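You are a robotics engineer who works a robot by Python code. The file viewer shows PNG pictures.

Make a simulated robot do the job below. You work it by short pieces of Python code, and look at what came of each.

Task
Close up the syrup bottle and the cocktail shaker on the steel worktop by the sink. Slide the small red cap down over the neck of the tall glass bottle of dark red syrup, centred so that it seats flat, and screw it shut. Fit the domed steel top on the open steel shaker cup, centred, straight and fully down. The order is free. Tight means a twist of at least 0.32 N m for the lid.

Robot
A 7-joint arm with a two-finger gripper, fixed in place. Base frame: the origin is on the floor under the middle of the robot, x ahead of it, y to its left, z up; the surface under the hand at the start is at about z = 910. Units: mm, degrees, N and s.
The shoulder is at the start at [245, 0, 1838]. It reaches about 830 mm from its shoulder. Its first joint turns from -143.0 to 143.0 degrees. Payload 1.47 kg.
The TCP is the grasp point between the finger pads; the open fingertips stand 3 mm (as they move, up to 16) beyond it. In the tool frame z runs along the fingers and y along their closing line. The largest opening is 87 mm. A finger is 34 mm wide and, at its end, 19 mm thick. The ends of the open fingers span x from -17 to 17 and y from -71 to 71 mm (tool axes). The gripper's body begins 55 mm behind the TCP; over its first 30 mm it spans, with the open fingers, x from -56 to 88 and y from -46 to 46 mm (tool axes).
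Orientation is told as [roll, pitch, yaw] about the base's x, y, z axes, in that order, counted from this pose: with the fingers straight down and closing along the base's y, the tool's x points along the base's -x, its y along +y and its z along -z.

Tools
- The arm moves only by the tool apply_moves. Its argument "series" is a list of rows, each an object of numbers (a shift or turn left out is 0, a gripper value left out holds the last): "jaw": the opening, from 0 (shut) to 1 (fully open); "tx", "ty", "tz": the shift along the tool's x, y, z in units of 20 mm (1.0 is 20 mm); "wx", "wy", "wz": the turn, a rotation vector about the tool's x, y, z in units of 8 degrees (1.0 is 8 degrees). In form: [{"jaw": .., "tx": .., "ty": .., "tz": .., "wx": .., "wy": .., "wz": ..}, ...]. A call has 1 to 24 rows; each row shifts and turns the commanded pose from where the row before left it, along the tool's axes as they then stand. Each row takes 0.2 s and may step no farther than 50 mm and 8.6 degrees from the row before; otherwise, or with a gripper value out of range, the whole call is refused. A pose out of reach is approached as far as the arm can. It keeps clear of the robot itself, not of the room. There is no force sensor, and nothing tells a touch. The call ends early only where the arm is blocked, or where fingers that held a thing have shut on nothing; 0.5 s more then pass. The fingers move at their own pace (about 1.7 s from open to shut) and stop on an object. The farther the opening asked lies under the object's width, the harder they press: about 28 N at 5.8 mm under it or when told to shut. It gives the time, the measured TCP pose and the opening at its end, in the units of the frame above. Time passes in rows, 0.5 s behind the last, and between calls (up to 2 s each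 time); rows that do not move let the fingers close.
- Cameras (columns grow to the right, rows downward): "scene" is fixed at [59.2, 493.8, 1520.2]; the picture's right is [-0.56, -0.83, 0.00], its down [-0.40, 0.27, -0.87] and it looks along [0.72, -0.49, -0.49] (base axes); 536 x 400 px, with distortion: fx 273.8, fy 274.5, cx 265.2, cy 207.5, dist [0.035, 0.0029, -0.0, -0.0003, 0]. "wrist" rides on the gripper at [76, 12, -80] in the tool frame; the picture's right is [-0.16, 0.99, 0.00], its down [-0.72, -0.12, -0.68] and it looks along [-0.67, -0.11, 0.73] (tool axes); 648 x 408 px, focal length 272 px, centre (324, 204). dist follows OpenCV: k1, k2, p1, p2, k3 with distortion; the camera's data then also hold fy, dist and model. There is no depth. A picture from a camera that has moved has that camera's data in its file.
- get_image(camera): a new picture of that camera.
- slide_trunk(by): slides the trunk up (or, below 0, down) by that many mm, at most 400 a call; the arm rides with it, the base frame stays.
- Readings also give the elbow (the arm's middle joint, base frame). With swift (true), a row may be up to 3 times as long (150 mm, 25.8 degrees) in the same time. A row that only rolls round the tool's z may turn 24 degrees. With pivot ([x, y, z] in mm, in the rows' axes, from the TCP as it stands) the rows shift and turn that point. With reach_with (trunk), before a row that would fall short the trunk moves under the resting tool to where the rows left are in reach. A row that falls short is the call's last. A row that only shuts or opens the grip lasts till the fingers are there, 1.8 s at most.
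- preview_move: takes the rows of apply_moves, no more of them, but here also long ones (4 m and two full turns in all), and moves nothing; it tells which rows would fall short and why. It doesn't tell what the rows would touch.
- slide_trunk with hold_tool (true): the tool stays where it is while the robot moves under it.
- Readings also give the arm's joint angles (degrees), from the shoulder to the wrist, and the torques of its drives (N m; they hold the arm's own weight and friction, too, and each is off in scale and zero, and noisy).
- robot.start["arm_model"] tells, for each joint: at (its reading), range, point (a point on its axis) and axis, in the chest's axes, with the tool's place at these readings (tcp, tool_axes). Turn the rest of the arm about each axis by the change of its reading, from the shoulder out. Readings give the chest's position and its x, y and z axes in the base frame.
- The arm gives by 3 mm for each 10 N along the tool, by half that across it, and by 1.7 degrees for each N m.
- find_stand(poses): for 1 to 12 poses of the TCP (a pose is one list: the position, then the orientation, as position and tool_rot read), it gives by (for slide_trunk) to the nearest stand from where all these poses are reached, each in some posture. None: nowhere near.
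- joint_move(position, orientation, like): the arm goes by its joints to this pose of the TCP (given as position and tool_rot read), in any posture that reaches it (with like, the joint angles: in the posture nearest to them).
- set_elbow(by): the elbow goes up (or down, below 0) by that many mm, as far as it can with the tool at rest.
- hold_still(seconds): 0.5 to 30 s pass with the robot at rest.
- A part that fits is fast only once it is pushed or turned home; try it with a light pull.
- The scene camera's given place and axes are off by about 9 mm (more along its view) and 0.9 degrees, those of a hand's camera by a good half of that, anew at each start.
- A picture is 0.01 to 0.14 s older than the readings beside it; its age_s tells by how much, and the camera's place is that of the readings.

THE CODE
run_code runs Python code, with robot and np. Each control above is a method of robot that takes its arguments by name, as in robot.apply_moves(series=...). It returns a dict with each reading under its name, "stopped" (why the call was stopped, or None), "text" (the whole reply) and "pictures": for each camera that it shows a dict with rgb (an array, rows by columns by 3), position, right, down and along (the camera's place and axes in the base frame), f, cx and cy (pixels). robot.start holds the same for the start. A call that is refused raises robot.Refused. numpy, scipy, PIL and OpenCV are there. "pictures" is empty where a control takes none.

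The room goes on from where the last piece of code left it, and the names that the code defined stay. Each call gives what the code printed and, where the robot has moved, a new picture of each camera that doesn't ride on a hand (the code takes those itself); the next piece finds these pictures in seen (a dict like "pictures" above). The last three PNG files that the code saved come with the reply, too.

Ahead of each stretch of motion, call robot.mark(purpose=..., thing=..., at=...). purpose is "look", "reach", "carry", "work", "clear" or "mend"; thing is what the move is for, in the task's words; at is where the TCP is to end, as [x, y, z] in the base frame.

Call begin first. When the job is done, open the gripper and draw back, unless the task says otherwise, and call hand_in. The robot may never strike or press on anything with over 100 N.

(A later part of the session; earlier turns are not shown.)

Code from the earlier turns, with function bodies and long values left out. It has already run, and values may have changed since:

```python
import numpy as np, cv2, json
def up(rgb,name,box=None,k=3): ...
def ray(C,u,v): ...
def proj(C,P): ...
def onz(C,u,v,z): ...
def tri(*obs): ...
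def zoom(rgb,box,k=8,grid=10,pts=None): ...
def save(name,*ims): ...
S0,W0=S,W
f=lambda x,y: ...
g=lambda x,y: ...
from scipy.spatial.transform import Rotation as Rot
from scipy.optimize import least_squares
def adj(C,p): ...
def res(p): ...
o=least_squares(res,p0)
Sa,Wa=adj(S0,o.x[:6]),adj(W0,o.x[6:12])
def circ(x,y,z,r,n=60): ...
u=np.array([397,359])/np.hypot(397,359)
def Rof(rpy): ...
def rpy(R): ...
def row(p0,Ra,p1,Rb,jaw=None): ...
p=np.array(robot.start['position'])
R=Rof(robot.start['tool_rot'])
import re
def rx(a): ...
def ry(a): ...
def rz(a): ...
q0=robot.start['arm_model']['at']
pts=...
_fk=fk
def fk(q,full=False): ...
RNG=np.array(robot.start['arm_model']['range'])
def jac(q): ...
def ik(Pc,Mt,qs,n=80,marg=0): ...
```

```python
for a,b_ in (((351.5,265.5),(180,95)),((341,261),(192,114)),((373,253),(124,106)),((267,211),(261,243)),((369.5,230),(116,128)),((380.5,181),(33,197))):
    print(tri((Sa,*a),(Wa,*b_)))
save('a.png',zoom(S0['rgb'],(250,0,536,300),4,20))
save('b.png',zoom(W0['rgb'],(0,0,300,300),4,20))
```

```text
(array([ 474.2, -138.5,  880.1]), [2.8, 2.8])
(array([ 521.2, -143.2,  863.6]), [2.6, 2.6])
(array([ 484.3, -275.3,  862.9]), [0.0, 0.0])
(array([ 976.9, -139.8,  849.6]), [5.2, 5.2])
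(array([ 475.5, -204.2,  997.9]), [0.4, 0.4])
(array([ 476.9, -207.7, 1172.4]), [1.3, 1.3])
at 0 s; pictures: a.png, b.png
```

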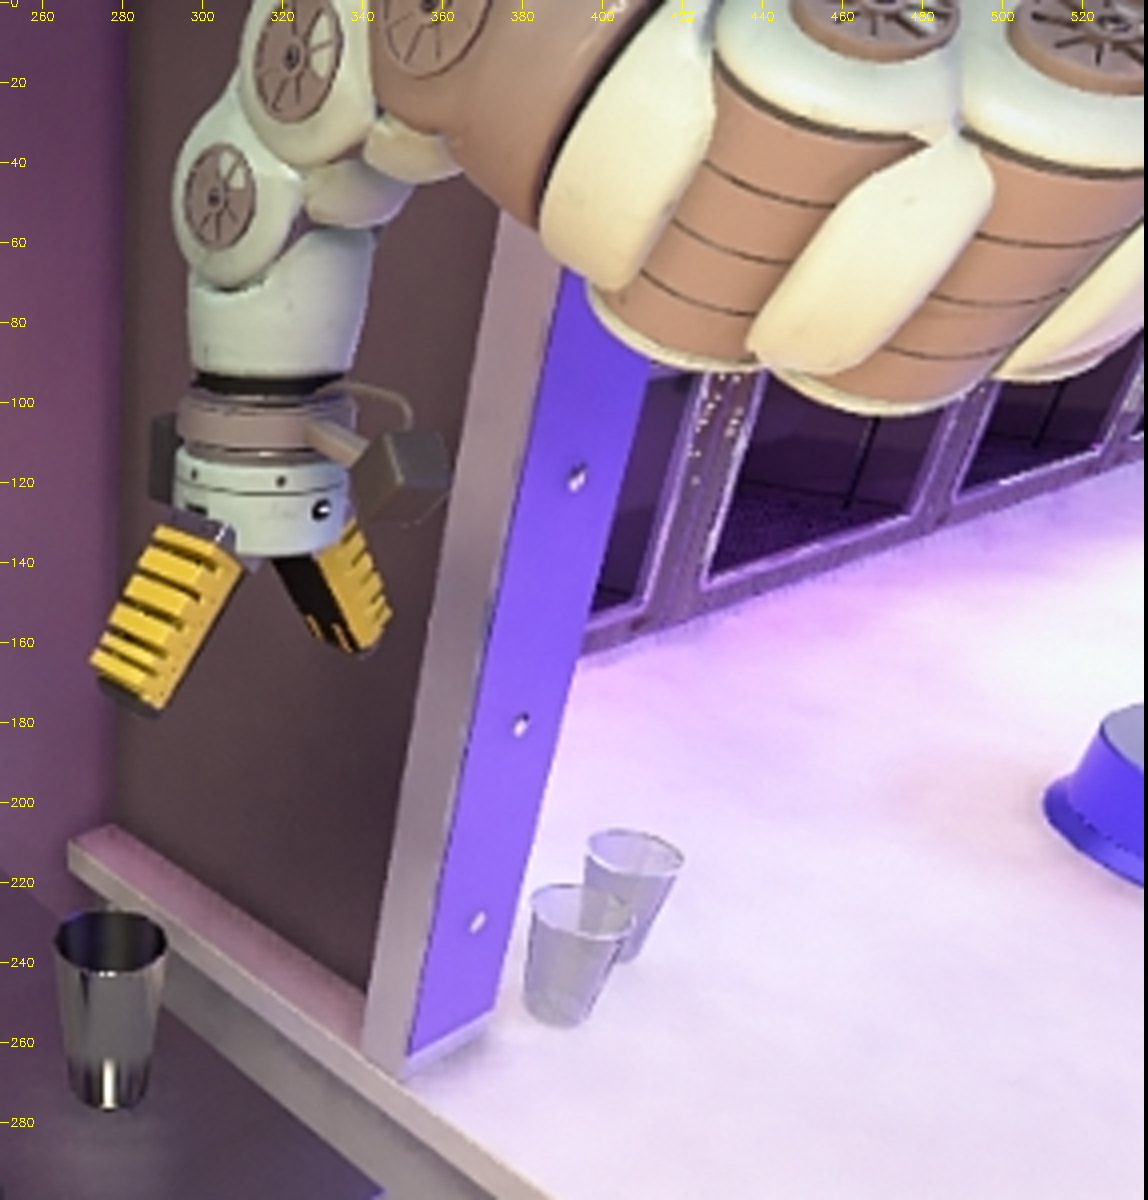

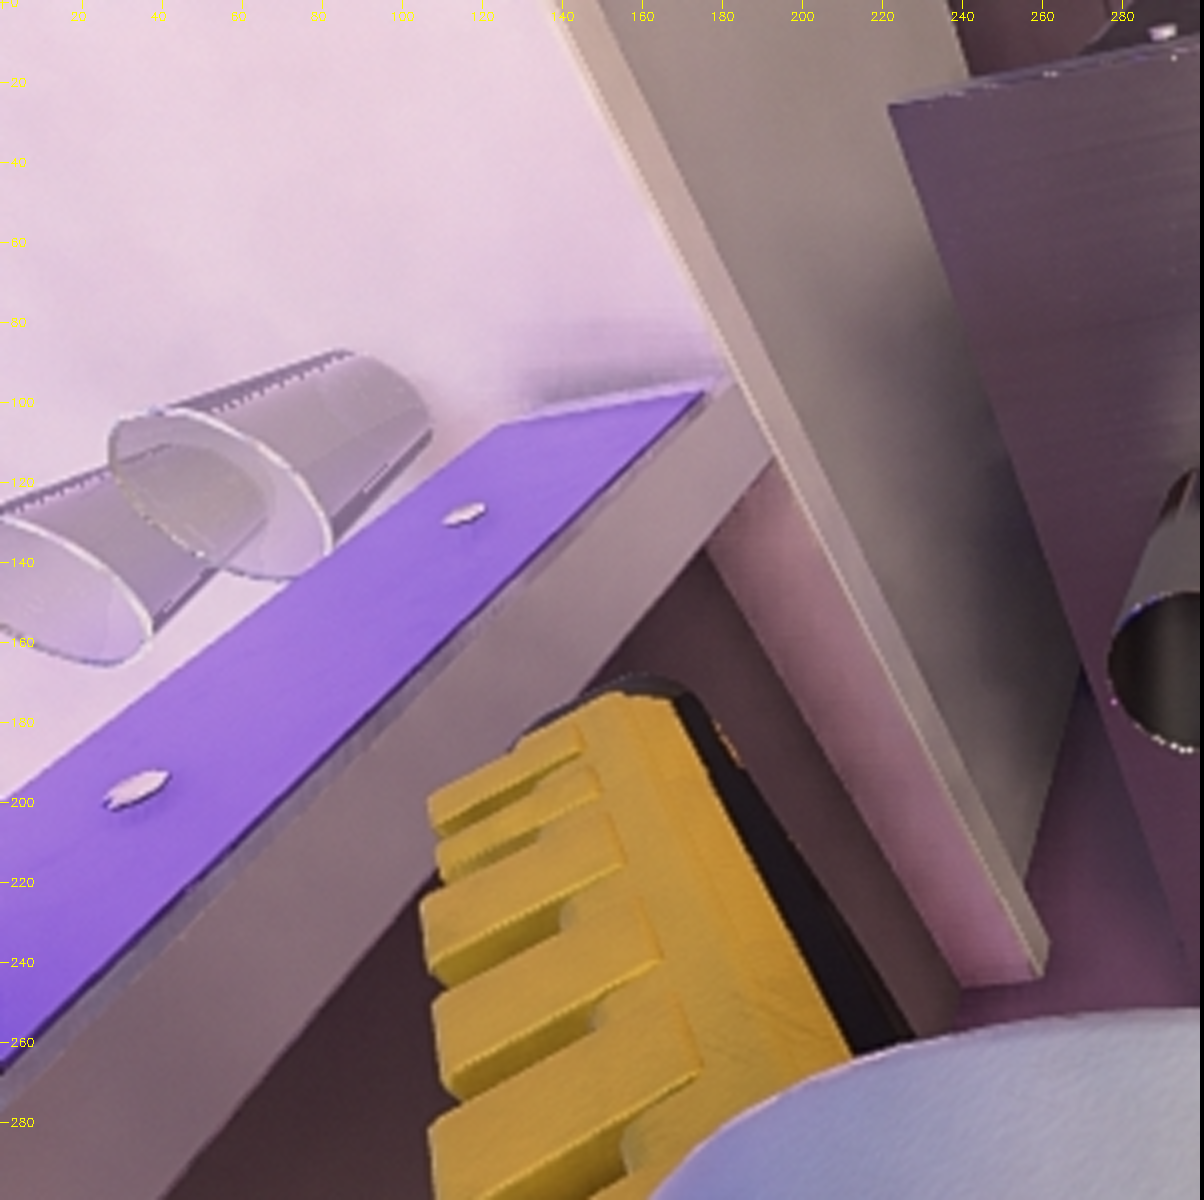

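```python
LOG=[]; PICS=[dict(W=W0,S=S0,r=robot.start)]
cur=robot.start
cmdP=np.array(cur['position'],float); cmdR=Rof(cur['tool_rot'])
def show(r):
    print({k:r.get(k) for k in('stopped','clock','position','tool_rot','width','joint angles','joint torques')},'trunk',round(r['chest position'][2]-1752.3,1))
def seg(P0,Ra,P1,Rb,n,j0=None,j1=None,ease=True):
    rv=Rot.from_matrix(Ra.T@Rb).as_rotvec(); out=[]
    for i in range(1,n+1):
        s=i/n
        if ease: s=.5*s+.5*(.5-.5*np.cos(np.pi*s))
        out.append((P0+(np.array(P1,float)-P0)*s,Ra@Rot.from_rotvec(rv*s).as_matrix(),j1))
    return out
def torows(way):
    P,R=cmdP,cmdR; rows=[]
    for P1,R1,j in way: rows.append(row(P,R,P1,R1,j)); P,R=np.array(P1,float),R1
    return rows
def run(way,check=True,quiet=False,**kw):
    global cur,cmdP,cmdR
    rows=torows(way)
    if check:
        t=robot.preview_move(series=rows)['text']
        if 'every row' not in t: raise Exception(t)
    cur=robot.apply_moves(series=rows,**kw); LOG.append(cur); cmdP,cmdR=np.array(way[-1][0],float),way[-1][1]
    if not quiet or cur['stopped']: show(cur)
    return cur
def go(P,ori,n,jaw=None,**kw): return run(seg(cmdP,cmdR,P,Rof(ori),n,j1=jaw),**kw)
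def trunk(by,**kw):
    global cur,cmdP
    z0=cur['chest position'][2]; cur=robot.slide_trunk(by=by,**kw); LOG.append(cur)
    if not kw.get('hold_tool'): cmdP=cmdP+[0,0,cur['chest position'][2]-z0]
    show(cur)
def snap():
    W=robot.get_image(camera='wrist')['pictures']['wrist']; S=robot.get_image(camera='scene')['pictures']['scene']
    PICS.append(dict(W=W,S=S,r=cur)); print('pic',len(PICS)-1); return W
robot.mark(purpose='reach',thing='domed steel top',at=[530,272,985])
go([520,263,1300],[0,0,42],8)
W=snap(); up(W['rgb'],'a.png',None,2)
```

```text
{'stopped': None, 'clock': 2.1, 'position': [520.4, 263.3, 1300.0], 'tool_rot': [-0.1, 0.1, 41.7], 'width': 86.5, 'joint angles': [-10.5, 8.5, -26.8, 16.1, -47.6, -33.0, -10.7], 'joint torques': [-0.17, 11.76, -3.65, 1.19, -0.04, -0.07, -0.01]} trunk 0.8
pic 1
at 2 s; pictures: scene, a.png
```

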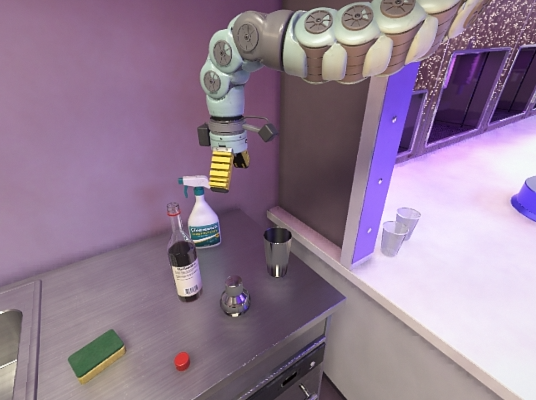

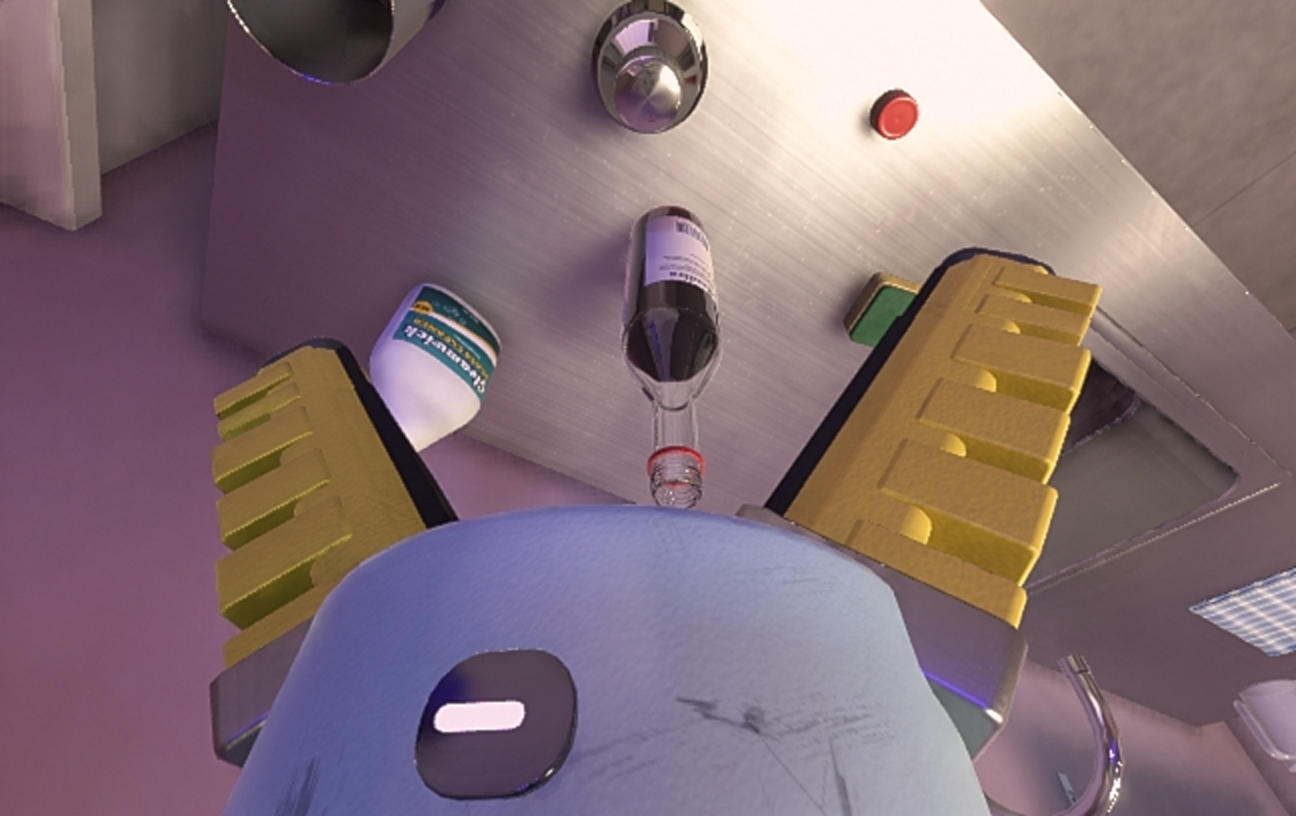

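```python
def camrel(i):
    W=PICS[i]['W'];r=PICS[i]['r'];R=Rof(r['tool_rot'])
    return (R.T@(W['position']-r['position'])).round(2),(R.T@np.c_[W['right'],W['down'],W['along']]).T.round(4).tolist()
print(camrel(0));print(camrel(1))
W1=PICS[1]['W']
save('a.png',zoom(W1['rgb'],(290,0,360,75),10),zoom(W1['rgb'],(425,35,470,80),14))
save('b.png',zoom(W1['rgb'],(300,95,370,260),6),zoom(W1['rgb'],(315,210,360,260),16))
save('c.png',zoom(W1['rgb'],(20,0,230,190),6))
```

```text
(array([ 74.98,  12.63, -79.3 ]), [[-0.1594, 0.9872, 0.0008], [-0.7235, -0.1163, -0.6805], [-0.6717, -0.1092, 0.7327]])
(array([ 75.7 ,  13.21, -78.79]), [[-0.1571, 0.9876, 0.0013], [-0.7235, -0.1143, -0.6808], [-0.6722, -0.1079, 0.7325]])
at 2 s; pictures: a.png, b.png, c.png
```

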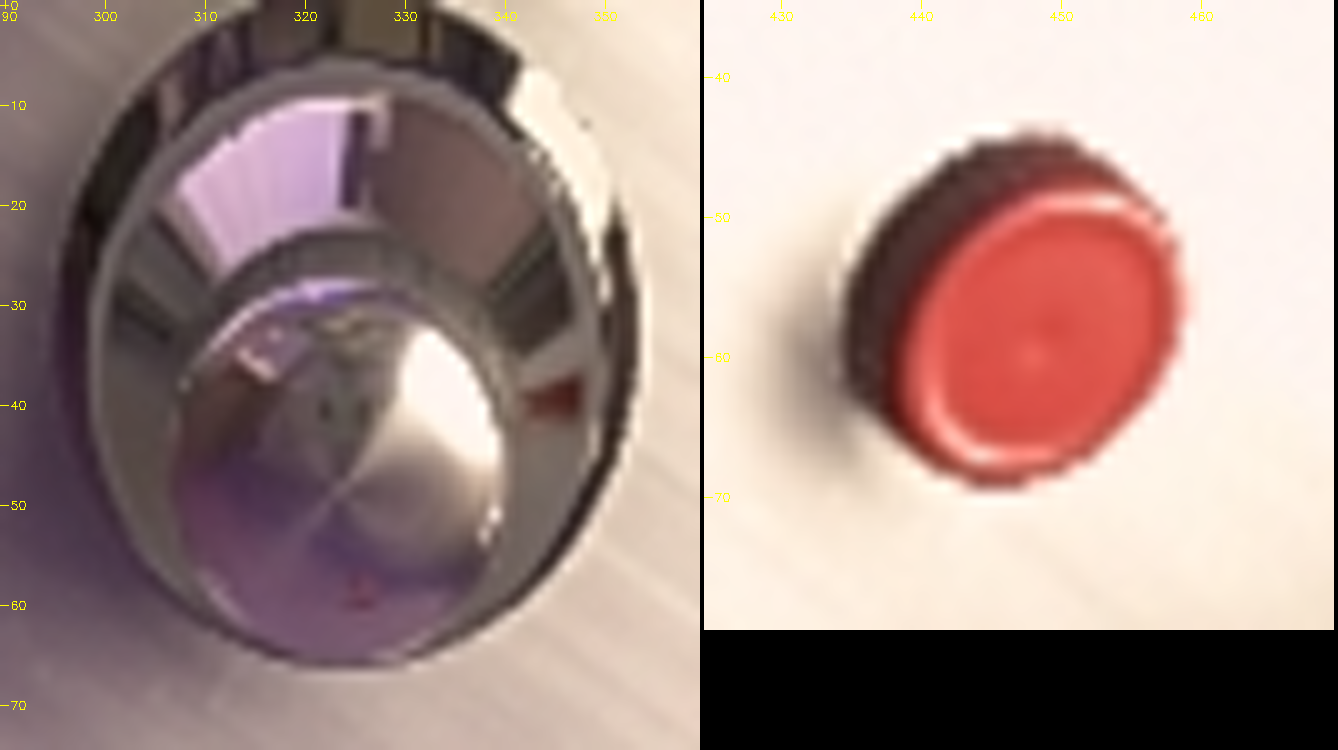

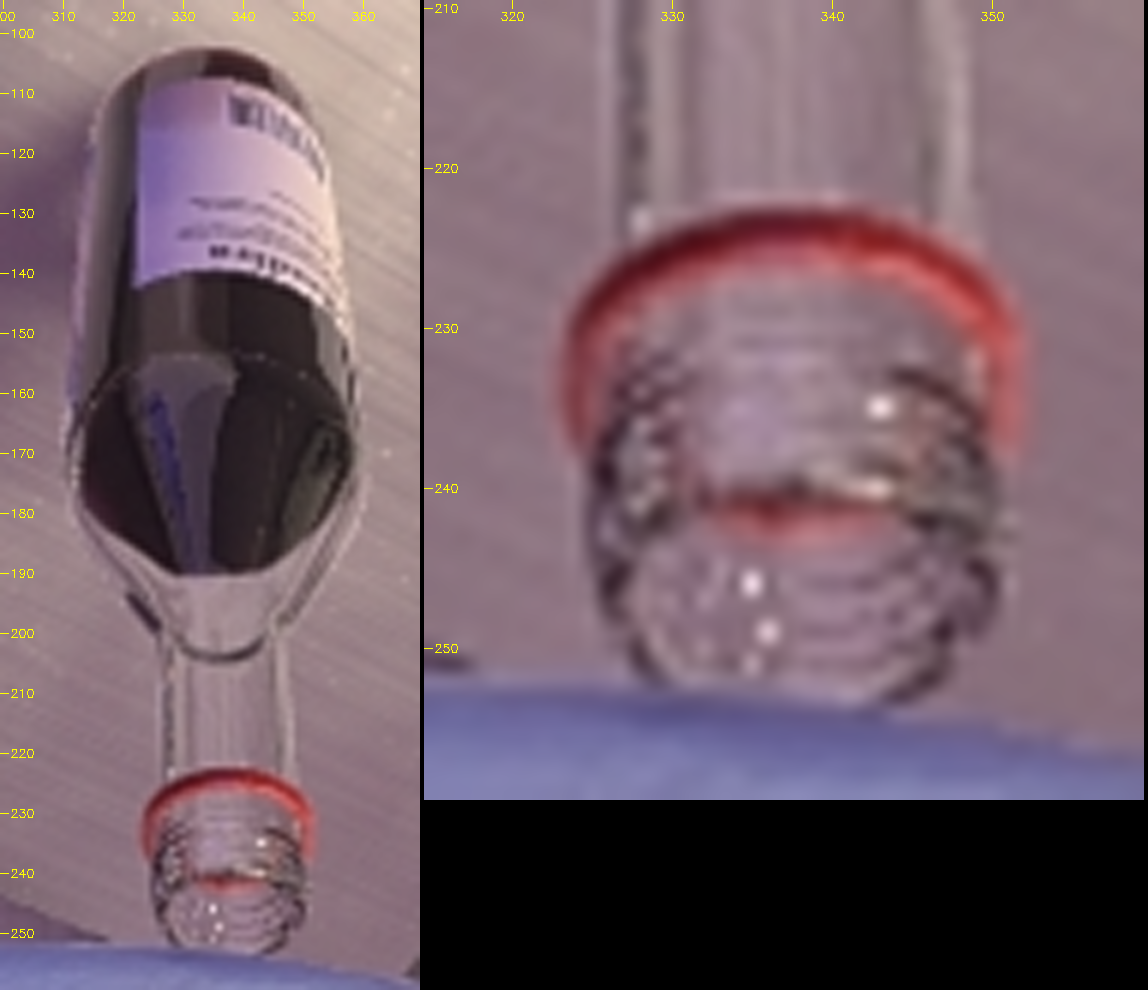

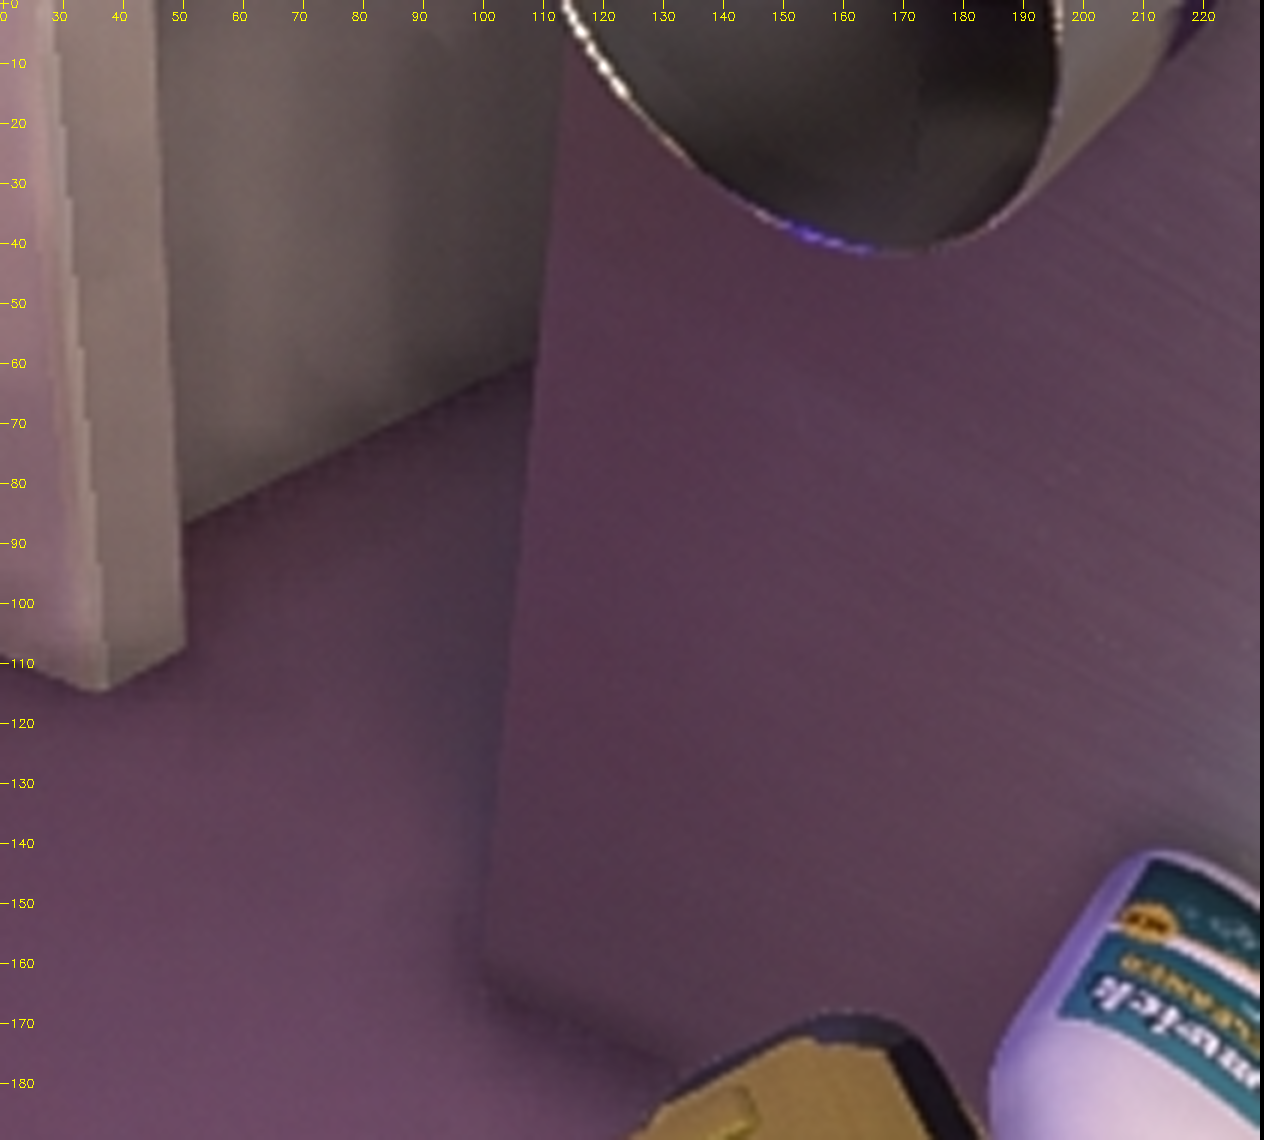

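```python
W1a=adj(W1,o.x[6:12])
k=tri((Wa,400.3,116.8),(W1a,323.3,48.7)); print('knob',k)
print('cap',tri((Wa,505.7,35),(W1a,448.5,58.6)))
print('ring',tri((Sa,173.3,211.7),(W1a,337.5,233.3)))
assert k[0][2]<1030
trunk(-230)
W=snap(); up(W['rgb'],'a.png',None,2); print(camrel(2))
```

```text
knob (array([534.7, 272.3, 990.7]), [1.4, 1.4])
cap (array([456.4, 449.5, 920.9]), [0.8, 0.8])
ring (array([ 642.5,  359.9, 1179. ]), [1.3, 1.3])
{'stopped': None, 'clock': 5.8, 'position': [520.2, 263.9, 1069.5], 'tool_rot': [0.0, 0.0, 41.6], 'width': 86.5, 'joint angles': [-6.7, 8.0, -29.3, 15.4, -51.9, -32.5, -10.9], 'joint torques': [0.3, 11.31, -3.86, 1.39, 0.02, -0.05, 0.06]} trunk -232.2
pic 2
(array([ 76.92,  13.07, -80.  ]), [[-0.156, 0.9877, 0.0033], [-0.7237, -0.1121, -0.6809], [-0.6722, -0.1087, 0.7323]])
at 6 s; pictures: scene, a.png
```

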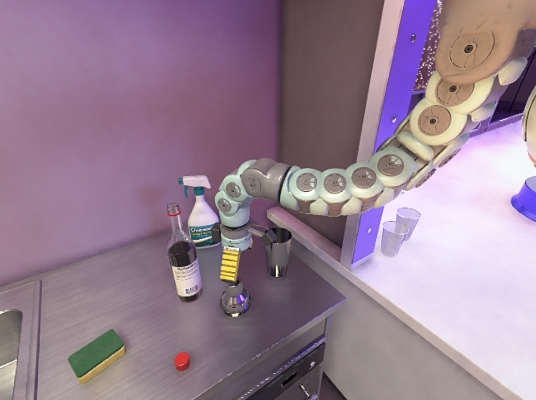

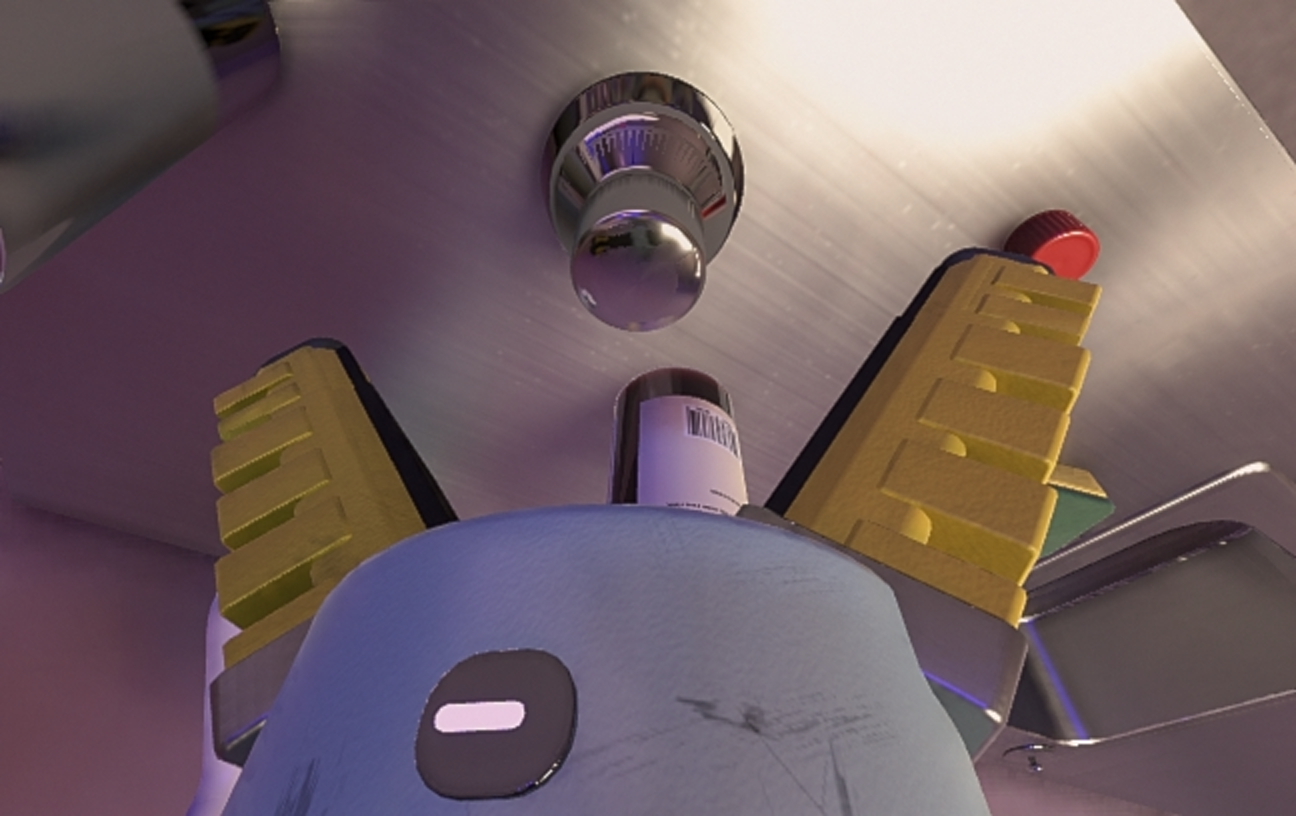

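```python
cmdP=np.array([520,263,1070.])
def trunk(by,**kw):
    global cur,cmdP
    cur=robot.slide_trunk(by=by,**kw); LOG.append(cur)
    if not kw.get('hold_tool'): cmdP=cmdP+[0,0,by]
    show(cur)
W2=PICS[2]['W']
save('a.png',zoom(W2['rgb'],(260,25,385,175),8))
save('b.png',zoom(W2['rgb'],(95,160,240,390),5))
save('c.png',zoom(W2['rgb'],(360,115,560,390),5))
for P_ in PICS:
    r=P_['r'];P,M=fk(r['joint angles']);A=np.array(r['chest axes']).T
    print((A@P+r['chest position']).round(1),r['position'],Rot.from_matrix(A@M).as_euler('xyz',degrees=True).round(2),r['tool_rot'],r['chest position'])
```

```text
[ 388.4  169.4 1341.9] [386.6, 168.6, 1342.6] [-0.08 -0.09  0.14] [0.0, 0.0, 0.1] [1.3, 0.0, 1752.3]
[ 520.9  263.1 1299.5] [520.4, 263.3, 1300.0] [-2.400e-01  2.000e-02  4.178e+01] [-0.1, 0.1, 41.7] [0.0, -0.4, 1753.1]
[ 518.   264.3 1068.7] [520.2, 263.9, 1069.5] [-4.000e-02 -4.000e-02  4.177e+01] [0.0, 0.0, 41.6] [-1.0, 0.1, 1520.1]
at 6 s; pictures: a.png, b.png, c.png
```

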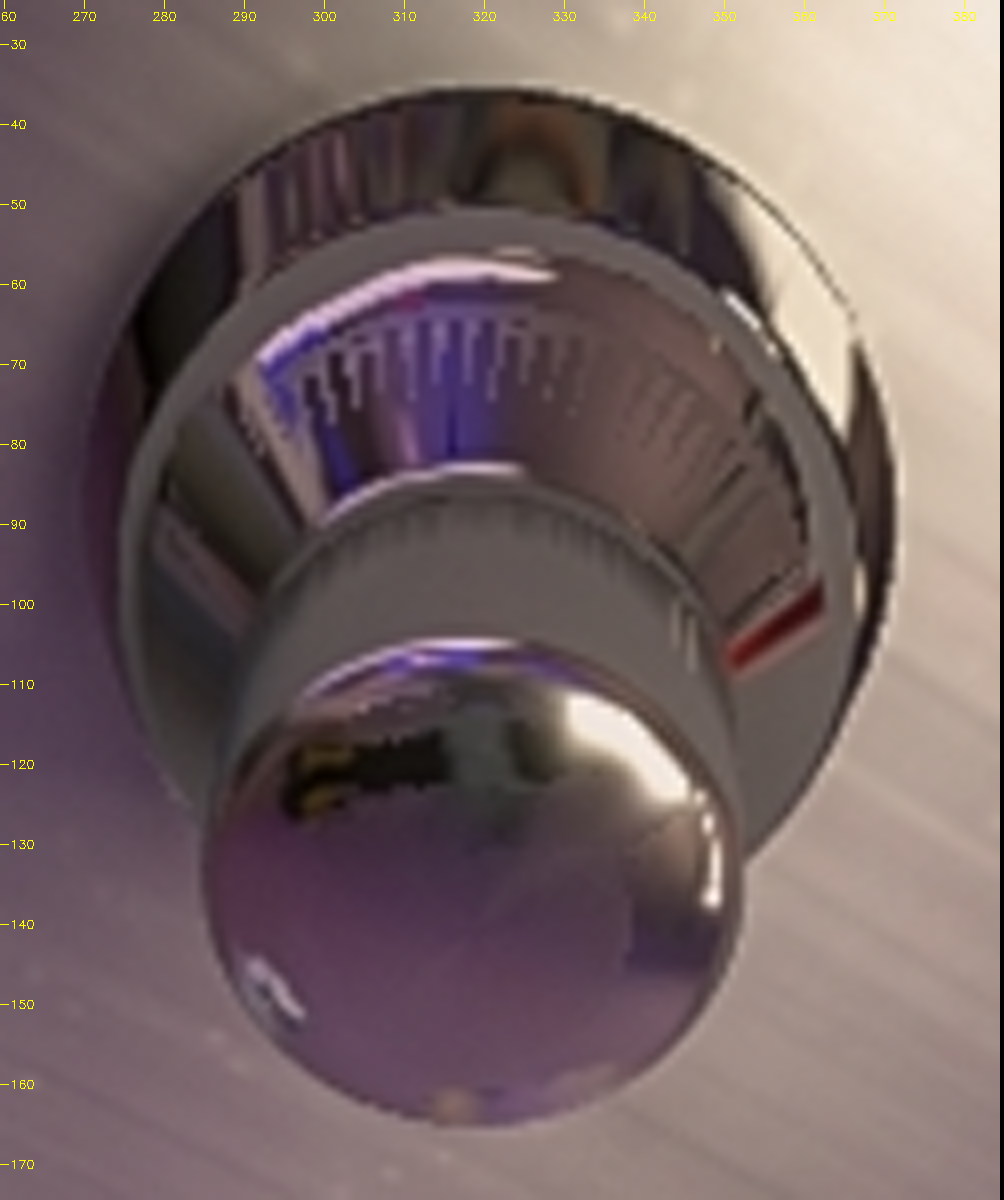

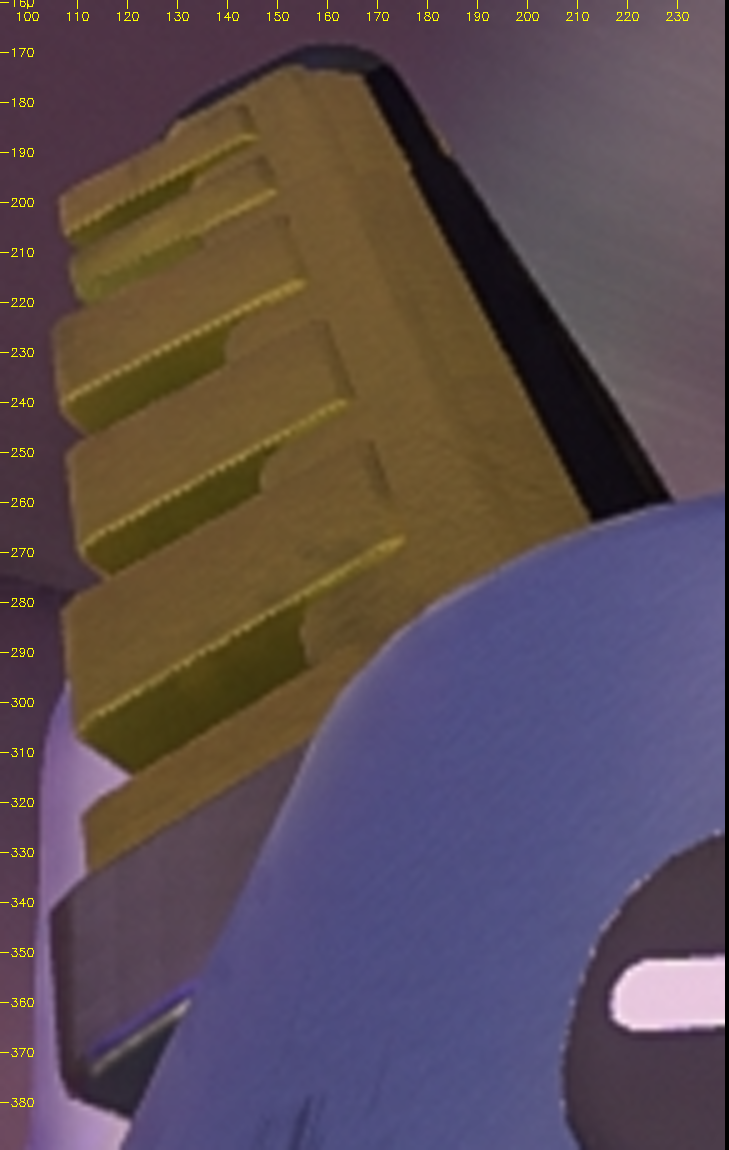

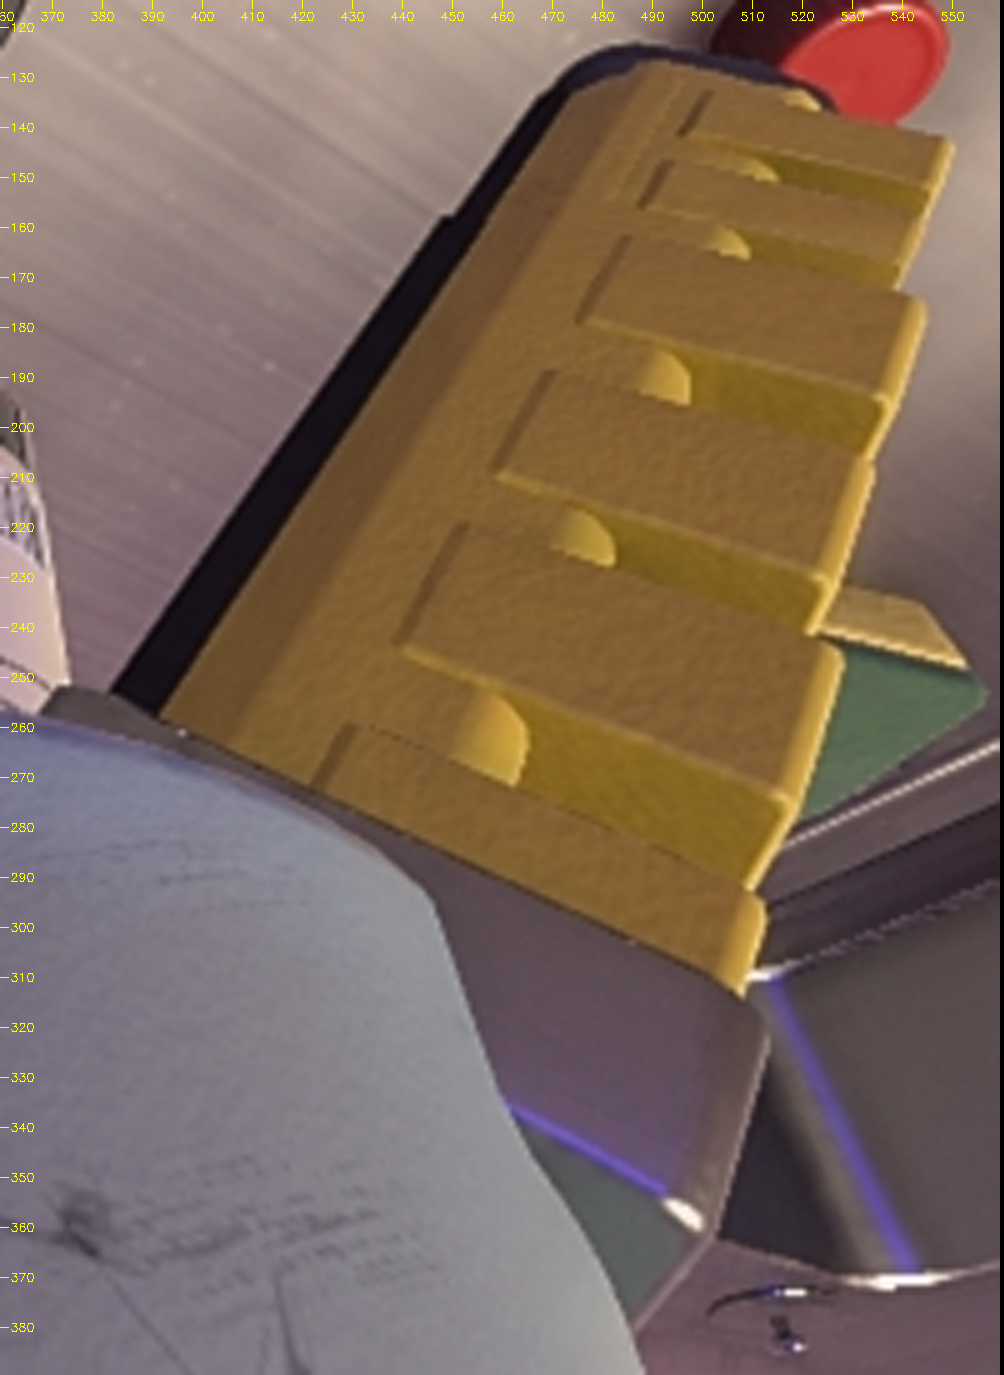

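```python
def Z(box,k,pts,dx=0): return np.array([[box[0]+(x-dx)/k-.5,box[1]+y/k-.5] for x,y in pts])
FL=Z((95,160),5,[(256,137),(245,105),(66,234),(276,190),(263,158),(303,284),(286,216),(65,402),(346,402),(322,322),(84,548),(403,541),(371,441),(81,733)])
FR=Z((360,115),5,[(682,137),(711,92),(930,184),(641,208),(668,162),(580,322),(627,237),(884,399),(497,477),(551,371),(826,585),(399,648),(464,523),(787,801)])
cr=[camrel(i) for i in range(3)]
cM=np.mean([np.array(c[1]).T for c in cr],0); U,_,Vt=np.linalg.svd(cM); cM=U@Vt; cP=np.array([76,12.4,-79.6])
CT=dict(position=cP,right=cM[:,0],down=cM[:,1],along=cM[:,2],f=272.4,cx=323.5,cy=203.5)
def toolpose(i):
    W=PICS[i]['W'];r=PICS[i]['r'];R1=Rof(r['tool_rot']);R2=np.c_[W['right'],W['down'],W['along']]@cM.T
    U,_,Vt=np.linalg.svd(R1+R2);R=U@Vt
    return (np.array(r['position'])+W['position']-R2@cP)/2,R
def place(C,P,R):
    C=dict(C);C['position']=P+R@C['position']
    for k in('right','down','along'):C[k]=R@C[k]
    return C
def rays(C,pts):
    pts=np.array(pts,float)
    if 'dist' in C:
        K=np.array([[C['f'],0,C['cx']],[0,C['fy'],C['cy']],[0,0,1]]); xy=cv2.undistortPoints(pts[:,None],K,np.array(C['dist']))[:,0]
    else: xy=(pts-[C['cx'],C['cy']])/C['f']
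    return xy[:,:1]*C['right']+xy[:,1:]*C['down']+C['along']
def cres(C,pts,x,y,z,r):
    def rad(p):
        d=rays(C,p);Q=C['position']+d*((z-C['position'][2])/d[:,2:]);return np.hypot(Q[:,0]-x,Q[:,1]-y)-r
    a=rad(pts); gx=(rad(pts+[.1,0])-a)*10; gy=(rad(pts+[0,.1])-a)*10
    return a/np.hypot(gx,gy)
V=dict(wc=np.zeros(6),sc=o.x[:6].copy(),zt=np.array([908.]),top=np.array([532,272,993,41,20.5,995.]),cup=np.array([573,99,1042,40,31.]),cap=np.array([455,447,19,15.5]),corner=np.array([375,4.]),bot=np.array([642,360,1179,15.5,35.]),fx=np.array([17.]),
       s1=np.array([475,-204,998.]),s2=np.array([477,-207,1172.]),sill=np.array([977,-140,850.]))
for i in range(3): V[f'p{i}']=np.zeros(6)
GE={'skirt':lambda v:(*v['top'][:2],v['zt'][0],v['top'][3]),'knob':lambda v:(*v['top'][:3],v['top'][4]),'rim':lambda v:tuple(v['cup'][:4]),'cupb':lambda v:(*v['cup'][:2],v['zt'][0]+1,v['cup'][4]),
    'capt':lambda v:(*v['cap'][:2],v['zt'][0]+v['cap'][2],v['cap'][3]-.3),'capb':lambda v:(*v['cap'][:2],v['zt'][0],v['cap'][3]),'ring':lambda v:tuple(v['bot'][:4]),'botb':lambda v:(*v['bot'][:2],v['zt'][0]+2,v['bot'][4])}
GP={'apex':lambda v:[*v['top'][:2],v['top'][5]],'corner':lambda v:[*v['corner'],v['zt'][0]],'s1':lambda v:v['s1'],'s2':lambda v:v['s2'],'sill':lambda v:v['sill'],'ringc':lambda v:v['bot'][:3]+[0,0,1.5]}
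E=[(2,'skirt',Z((260,25),8,[(484,87),(400,97),(300,139),(200,222),(140,301),(600,104),(700,153),(800,240),(860,335)])),
(2,'knob',Z((260,25),8,[(201,880),(222,975),(280,1058),(370,1111),(470,1128),(580,1108),(670,1050),(725,970),(745,885)])),
(1,'knob',Z((290,0),10,[(168,490),(200,595),(262,650),(335,669),(420,650),(480,590),(508,490)])),
(0,'knob',Z((265,65),8,[(976,440),(1005,490),(1065,511),(1130,495),(1175,447),(1188,400)])),
(0,'skirt',Z((265,65),8,[(845,210),(890,143),(960,94),(1040,77),(1120,95),(1175,145)])),
(0,'rim',Z((265,65),8,[(95,805),(112,742),(156,692),(220,666),(307,660),(385,686),(450,735),(484,820),(466,900),(400,958),(320,983),(245,979),(193,957),(135,908)])),
(0,'cupb',Z((265,65),8,[(230,448),(270,416),(325,404),(385,421),(425,458)])),
(1,'rim',Z((20,0),6,[(568,10),(620,92),(690,168),(770,220),(860,251),(930,252),(995,226),(1040,165),(1059,85),(1058,15)])),
('S','rim',Z((210,220),8,[(913,122),(945,78),(1027,61),(1105,80),(1140,125),(1105,170),(1022,187),(945,168)],484)),
('S','cupb',Z((210,220),8,[(945,415),(975,449),(1020,461),(1068,448),(1098,415)],484)),
('S','skirt',Z((210,220),8,[(572,705),(615,757),(680,777),(750,755),(795,705)],484)),
('S','knob',Z((210,220),8,[(606,495),(632,456),(680,444),(722,458),(742,488)],484)),
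(0,'capt',Z((480,10),12,[(400,179),(435,210),(445,260),(425,335),(370,402),(310,433),(255,440),(205,412)])),
(0,'capb',Z((480,10),12,[(120,330),(135,260),(185,192),(245,150),(305,138)])),
(1,'capt',Z((425,35),14,[(1170,235),(1183,300),(1160,378),(1100,448),(1045,479),(995,489),(945,474)],704)),
(1,'capb',Z((425,35),14,[(843,335),(858,262),(905,196),(970,148),(1035,133)],704)),
('S','capt',Z((160,340),12,[(775,245),(795,190),(835,155),(885,142),(928,158),(950,205)],604)),
('S','capb',Z((160,340),12,[(800,345),(850,375),(905,362),(950,315)],604)),
(1,'ring',Z((315,210),16,[(563,350),(595,287),(665,236),(735,212),(805,204),(880,215),(950,250),(1005,305)],424)),
(1,'botb',Z((300,95),6,[(108,100),(150,63),(205,47),(260,60),(300,95)])),
]
PT=[(0,'apex',(400.3,116.8),.5),(1,'apex',(323.3,48.7),.4),(2,'apex',(319.9,139.5),1),(0,'corner',(221.2,25.8),.4),('S','corner',(346,297),.5),('S','s1',(369,229.8),.5),(0,'s1',(115.5,128),.5),('S','s2',(379.7,180.7),.5),(0,'s2',(33.5,197),.5),
    (0,'sill',(259.5,243.5),.7),(1,'sill',(37.2,114.3),.7),('S','sill',(266.8,210.7),.7),('S','ringc',(173.3,211.7),.5)]
def cam(v,i):
    if i=='S': return adj(S0,v['sc'])
    P,R=TP[i]; e=v.get(f'p{i}',np.zeros(6))
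    return place(adj(CT,v['wc']),P+e[:3],Rot.from_rotvec(np.radians(e[3:])).as_matrix()@R)
def fingers(C,FL,FR):
    m=np.array([1,-1,1]);Cm=dict(C)
    for k in('position','right','down','along'):Cm[k]=C[k]*m
    return Cm
def resid(v,verbose=False):
    cams={}; r=[]
    def c(i):
        if i not in cams: cams[i]=cam(v,i)
        return cams[i]
    for i,n,pts in E:
        e=cres(c(i),pts,*GE[n](v)); r+=list(e/.5)
        if verbose: print(i,n,e.round(1))
    for i,n,uv,s in PT:
        e=proj(c(i),np.array(GP[n](v)))[0]-uv; r+=list(e/s)
        if verbose: print(i,n,e.round(1))
    C=adj(CT,v['wc']); d=rays(C,FR); Q=C['position']+d*((v['fx'][0]-C['position'][0])/d[:,:1]); e=proj(C,Q*[1,-1,1])-FL; r+=list(e.ravel()/.8)
    if verbose: print('fing',Q.round(1).tolist(),e.round(1).tolist())
    r+=[(v['fx'][0]-16.8)/1.0]+list(v['wc']/[3,3,3,.33,.33,.33])+list(v['sc']/[5,5,8,.55,.55,.55])
    for k in v:
        if re.match(r'p\d',k): r+=list(v[k]/[.35,.35,.35,.07,.07,.07])
    return np.array(r)
def bundle(verbose=True):
    global V,TP
    TP=[toolpose(i) for i in range(len(PICS))]
    ks=list(V); ix=np.cumsum([0]+[len(V[k]) for k in ks]); un=lambda x:{k:x[ix[j]:ix[j+1]] for j,k in enumerate(ks)}
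    s=least_squares(lambda x:resid(un(x)),np.concatenate([V[k] for k in ks]),loss='soft_l1',f_scale=1.5,max_nfev=25)
    V=un(s.x); sd=un(np.sqrt(np.diag(np.linalg.pinv(s.jac.T@s.jac))))
    for k in ks: print(k,V[k].round(2),'+-',sd[k].round(1))
    if verbose: resid(V,True)
np.set_printoptions(suppress=True,linewidth=160)
bundle()
```

```text
wc [ 3.27  7.35  2.35  0.29 -0.35 -0.21] +- [0.4 3.1 3.  0.1 0.1 0. ]
sc [ 0.7   6.4  -6.97 -0.8   0.07  0.36] +- [3.1 4.7 3.  0.3 0.2 0.2]
zt [908.97] +- [4.6]
top [536.12 272.96 992.77  41.74  21.92 995.02] +- [1.2 0.7 4.3 0.4 0.2 4.4]
cup [ 576.57   99.73 1046.98   41.34   31.03] +- [1.6 0.8 4.4 0.2 0.8]
cap [458.21 447.76  18.56  15.62] +- [1.1 1.2 1.3 0.3]
corner [377.56   2.22] +- [1.4 1.2]
bot [ 643.58  362.68 1181.14   15.61   35.45] +- [1.8 1.2 4.3 0.5 1.2]
fx [16.63] +- [1.]
s1 [ 477.97 -203.01 1001.78] +- [2.9 5.7 7.1]
s2 [ 479.51 -204.88 1176.98] +- [4.1 9.  6.7]
sill [ 992.29 -147.07  843.84] +- [12.6  8.4 12.9]
p0 [ 0.21 -0.04  0.05  0.02 -0.03 -0.02] +- [0.4 0.3 0.3 0.1 0.1 0.1]
p1 [-0.26 -0.1   0.04 -0.03  0.04  0.01] +- [0.4 0.3 0.3 0.1 0.1 0.1]
p2 [ 0.05  0.13 -0.07 -0.01 -0.02  0.  ] +- [0.3 0.3 0.3 0.1 0.1 0.1]
2 skirt [-0.2 -0.1 -0.3 -0.2  0.8 -0.1 -0.1  0.8  1.7]
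2 knob [ 0.2  0.2  0.5  0.3 -0.1 -0.3 -0.4 -0.3  0.3]
1 knob [-0.2  0.1 -0.2 -0.3  0.1  0.1 -0.1]
0 knob [-0.2 -0.5 -0.2  0.3  0.1 -0.1]
0 skirt [ 0.1 -0.2 -0.4 -0.6 -0.4  0.2]
0 rim [-0.2  0.1  0.4  0.   0.1 -0.2  0.1 -0.2 -0.1 -0.2  0.1  0.4  0.1 -0.4]
0 cupb [-0.2  0.   0.2  0.1 -0.1]
1 rim [-0.   0.1  0.3 -0.1 -0.2 -0.   0.4 -0.  -0.2  0.1]
S rim [ 0.1 -0.1 -0.4 -0.2  0.1 -0.3 -0.4 -0. ]
S cupb [-0.1  0.1  0.2 -0.2  0.1]
S skirt [-0.7 -0.6  0.2  0.1 -0.3]
S knob [-0.2  0.2  0.2  0.   0.4]
0 capt [-0.1 -0.1 -0.   0.3  0.4  0.1 -0.1 -0.2]
0 capb [0.4 0.5 0.4 0.5 0.4]
1 capt [-0.6 -0.5 -0.3 -0.2 -0.1  0.  -0.1]
1 capb [-0.2 -0.2 -0.4 -0.2 -0. ]
S capt [ 0.2  0.3  0.2  0.  -0.3 -0.1]
S capb [ 0.1  0.3  0.3 -0. ]
1 ring [ 0.2 -0.1 -0.1 -0.   0.1  0.1 -0.2 -0. ]
1 botb [-0.2 -0.2  0.2  0.1 -0. ]
0 apex [-0.4  0.3]
1 apex [-0.1 -0.1]
2 apex [-1.4 -0.1]
0 corner [0.  0.1]
S corner [0.1 0.2]
S s1 [ 0. -0.]
0 s1 [0. 0.]
S s2 [ 0.2 -0.1]
0 s2 [ 0.1 -0. ]
0 sill [ 0.2 -0.4]
1 sill [-0.2  0.1]
S sill [-0.3 -0. ]
S ringc [-0.1 -0.3]
fing [[16.6, 60.7, -5.8], [16.6, 64.5, -1.1], [16.6, 70.8, -13.9], [16.6, 55.4, -12.8], [16.6, 58.8, -8.4], [16.6, 48.2, -22.5], [16.6, 53.5, -15.4], [16.6, 59.3, -31.0], [16.6, 40.0, -33.6], [16.6, 45.3, -26.2], [16.6, 51.0, -42.2], [16.6, 32.3, -43.5], [16.6, 37.5, -36.4], [16.6, 44.4, -52.6]] [[-0.2, 0.3], [-1.1, 0.0], [0.1, -1.1], [-0.0, 0.5], [-0.2, -0.1], [0.7, -0.4], [-0.7, -0.1], [0.9, 0.1], [0.5, 0.6], [-0.0, -0.4], [0.2, 0.7], [-0.3, 0.5], [-0.6, -0.0], [0.4, -0.5]]
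at 6 s; pictures: none, as the robot has not moved
```

```python
C=adj(CT,V['wc']); print(C['position']); Cm=fingers(C,0,0)
for l,r_ in (((167.5,174.7),(472.9,133.1)),((160.5,168.3),(483.5,123.5)),((170.5,171.7),(471.5,130.5)),((176,193.5),(456.5,158.5)),((112.1,373.9),(498.9,358.9))):
    print(tri((C,*r_),(Cm,*l)))
def onx(C,pts,x):
    d=rays(C,pts); return (C['position']+d*((x-C['position'][0])/d[:,:1])).round(1)
print(onx(C,[(472.9,133.1),(391.5,257)],14.5),onx(C,[(167.5,174.7),(212.5,263.5)],14.5))
B=np.array([(229,259),(200,269),(180,281),(260,254),(300,251.5),(340,253.5),(368,257),(410,272)],float)
d=rays(C,B);Q=C['position']+d*((-55-C['position'][2])/d[:,2:]);print(Q.round(1),np.hypot(Q[:,0],Q[:,1]).round(1))
Sc=cam(V,'S');ims=[]
F=onx(C,FR,16.6);F=np.vstack([F,F*[1,-1,1],F[[2,7,10,13]]*[-1,1,1],circ(0,0,-55,35,30)])
for i in range(3):
    P,R=TP[i];uv=proj(Sc,F@R.T+P);c=uv.mean(0).astype(int)
    ims.append(zoom(PICS[i]['S']['rgb'],(c[0]-(45 if i==0 else 25),c[1]-35,c[0]+(45 if i==0 else 25),c[1]+40),8,pts=uv))
save('a.png',*ims)
x,y=V['top'][:2];zt=V['zt'][0]
P=np.vstack([circ(x,y,zt,41.7),circ(x,y,zt+16,42),circ(x,y,zt+38,35),circ(x,y,zt+58,22.5),circ(x,y,zt+84,21.9)])
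save('b.png',zoom(W2['rgb'],(260,25,385,175),6,pts=proj(cam(V,2),P)),zoom(W0['rgb'],(360,65,425,135),10,pts=proj(cam(V,0),P)))
save('c.png',zoom(S0['rgb'],(210,265,260,325),14,pts=proj(Sc,P)),zoom(S0['rgb'],(210,265,260,325),14))
```

```text
[ 68.58833121  14.53950363 -82.87131155]
(array([14.4, 58.1,  4.5]), [0.1, 0.1])
(array([14.4, 63.8, 10. ]), [0.1, 0.1])
(array([13.1, 59.3,  8.5]), [0.1, 0.1])
(array([ 15.2,  47.6, -10. ]), [0.0, 0.0])
(array([ 16.9,  34.5, -67.2]), [0.1, 0.1])
[[ 14.5  58.1   4.6]
 [ 14.5  21.6 -44.4]] [[ 14.5 -57.8   4.1]
 [ 14.5 -23.8 -41.5]]
[[ 33.   -7.9 -55. ]
 [ 30.9 -14.3 -55. ]
 [ 27.7 -19.9 -55. ]
 [ 33.5  -2.2 -55. ]
 [ 33.2   4.6 -55. ]
 [ 31.7  11.1 -55. ]
 [ 30.   15.7 -55. ]
 [ 24.4  22.9 -55. ]] [33.9 34.  34.1 33.6 33.5 33.6 33.9 33.5]
at 6 s; pictures: a.png, b.png, c.png
```

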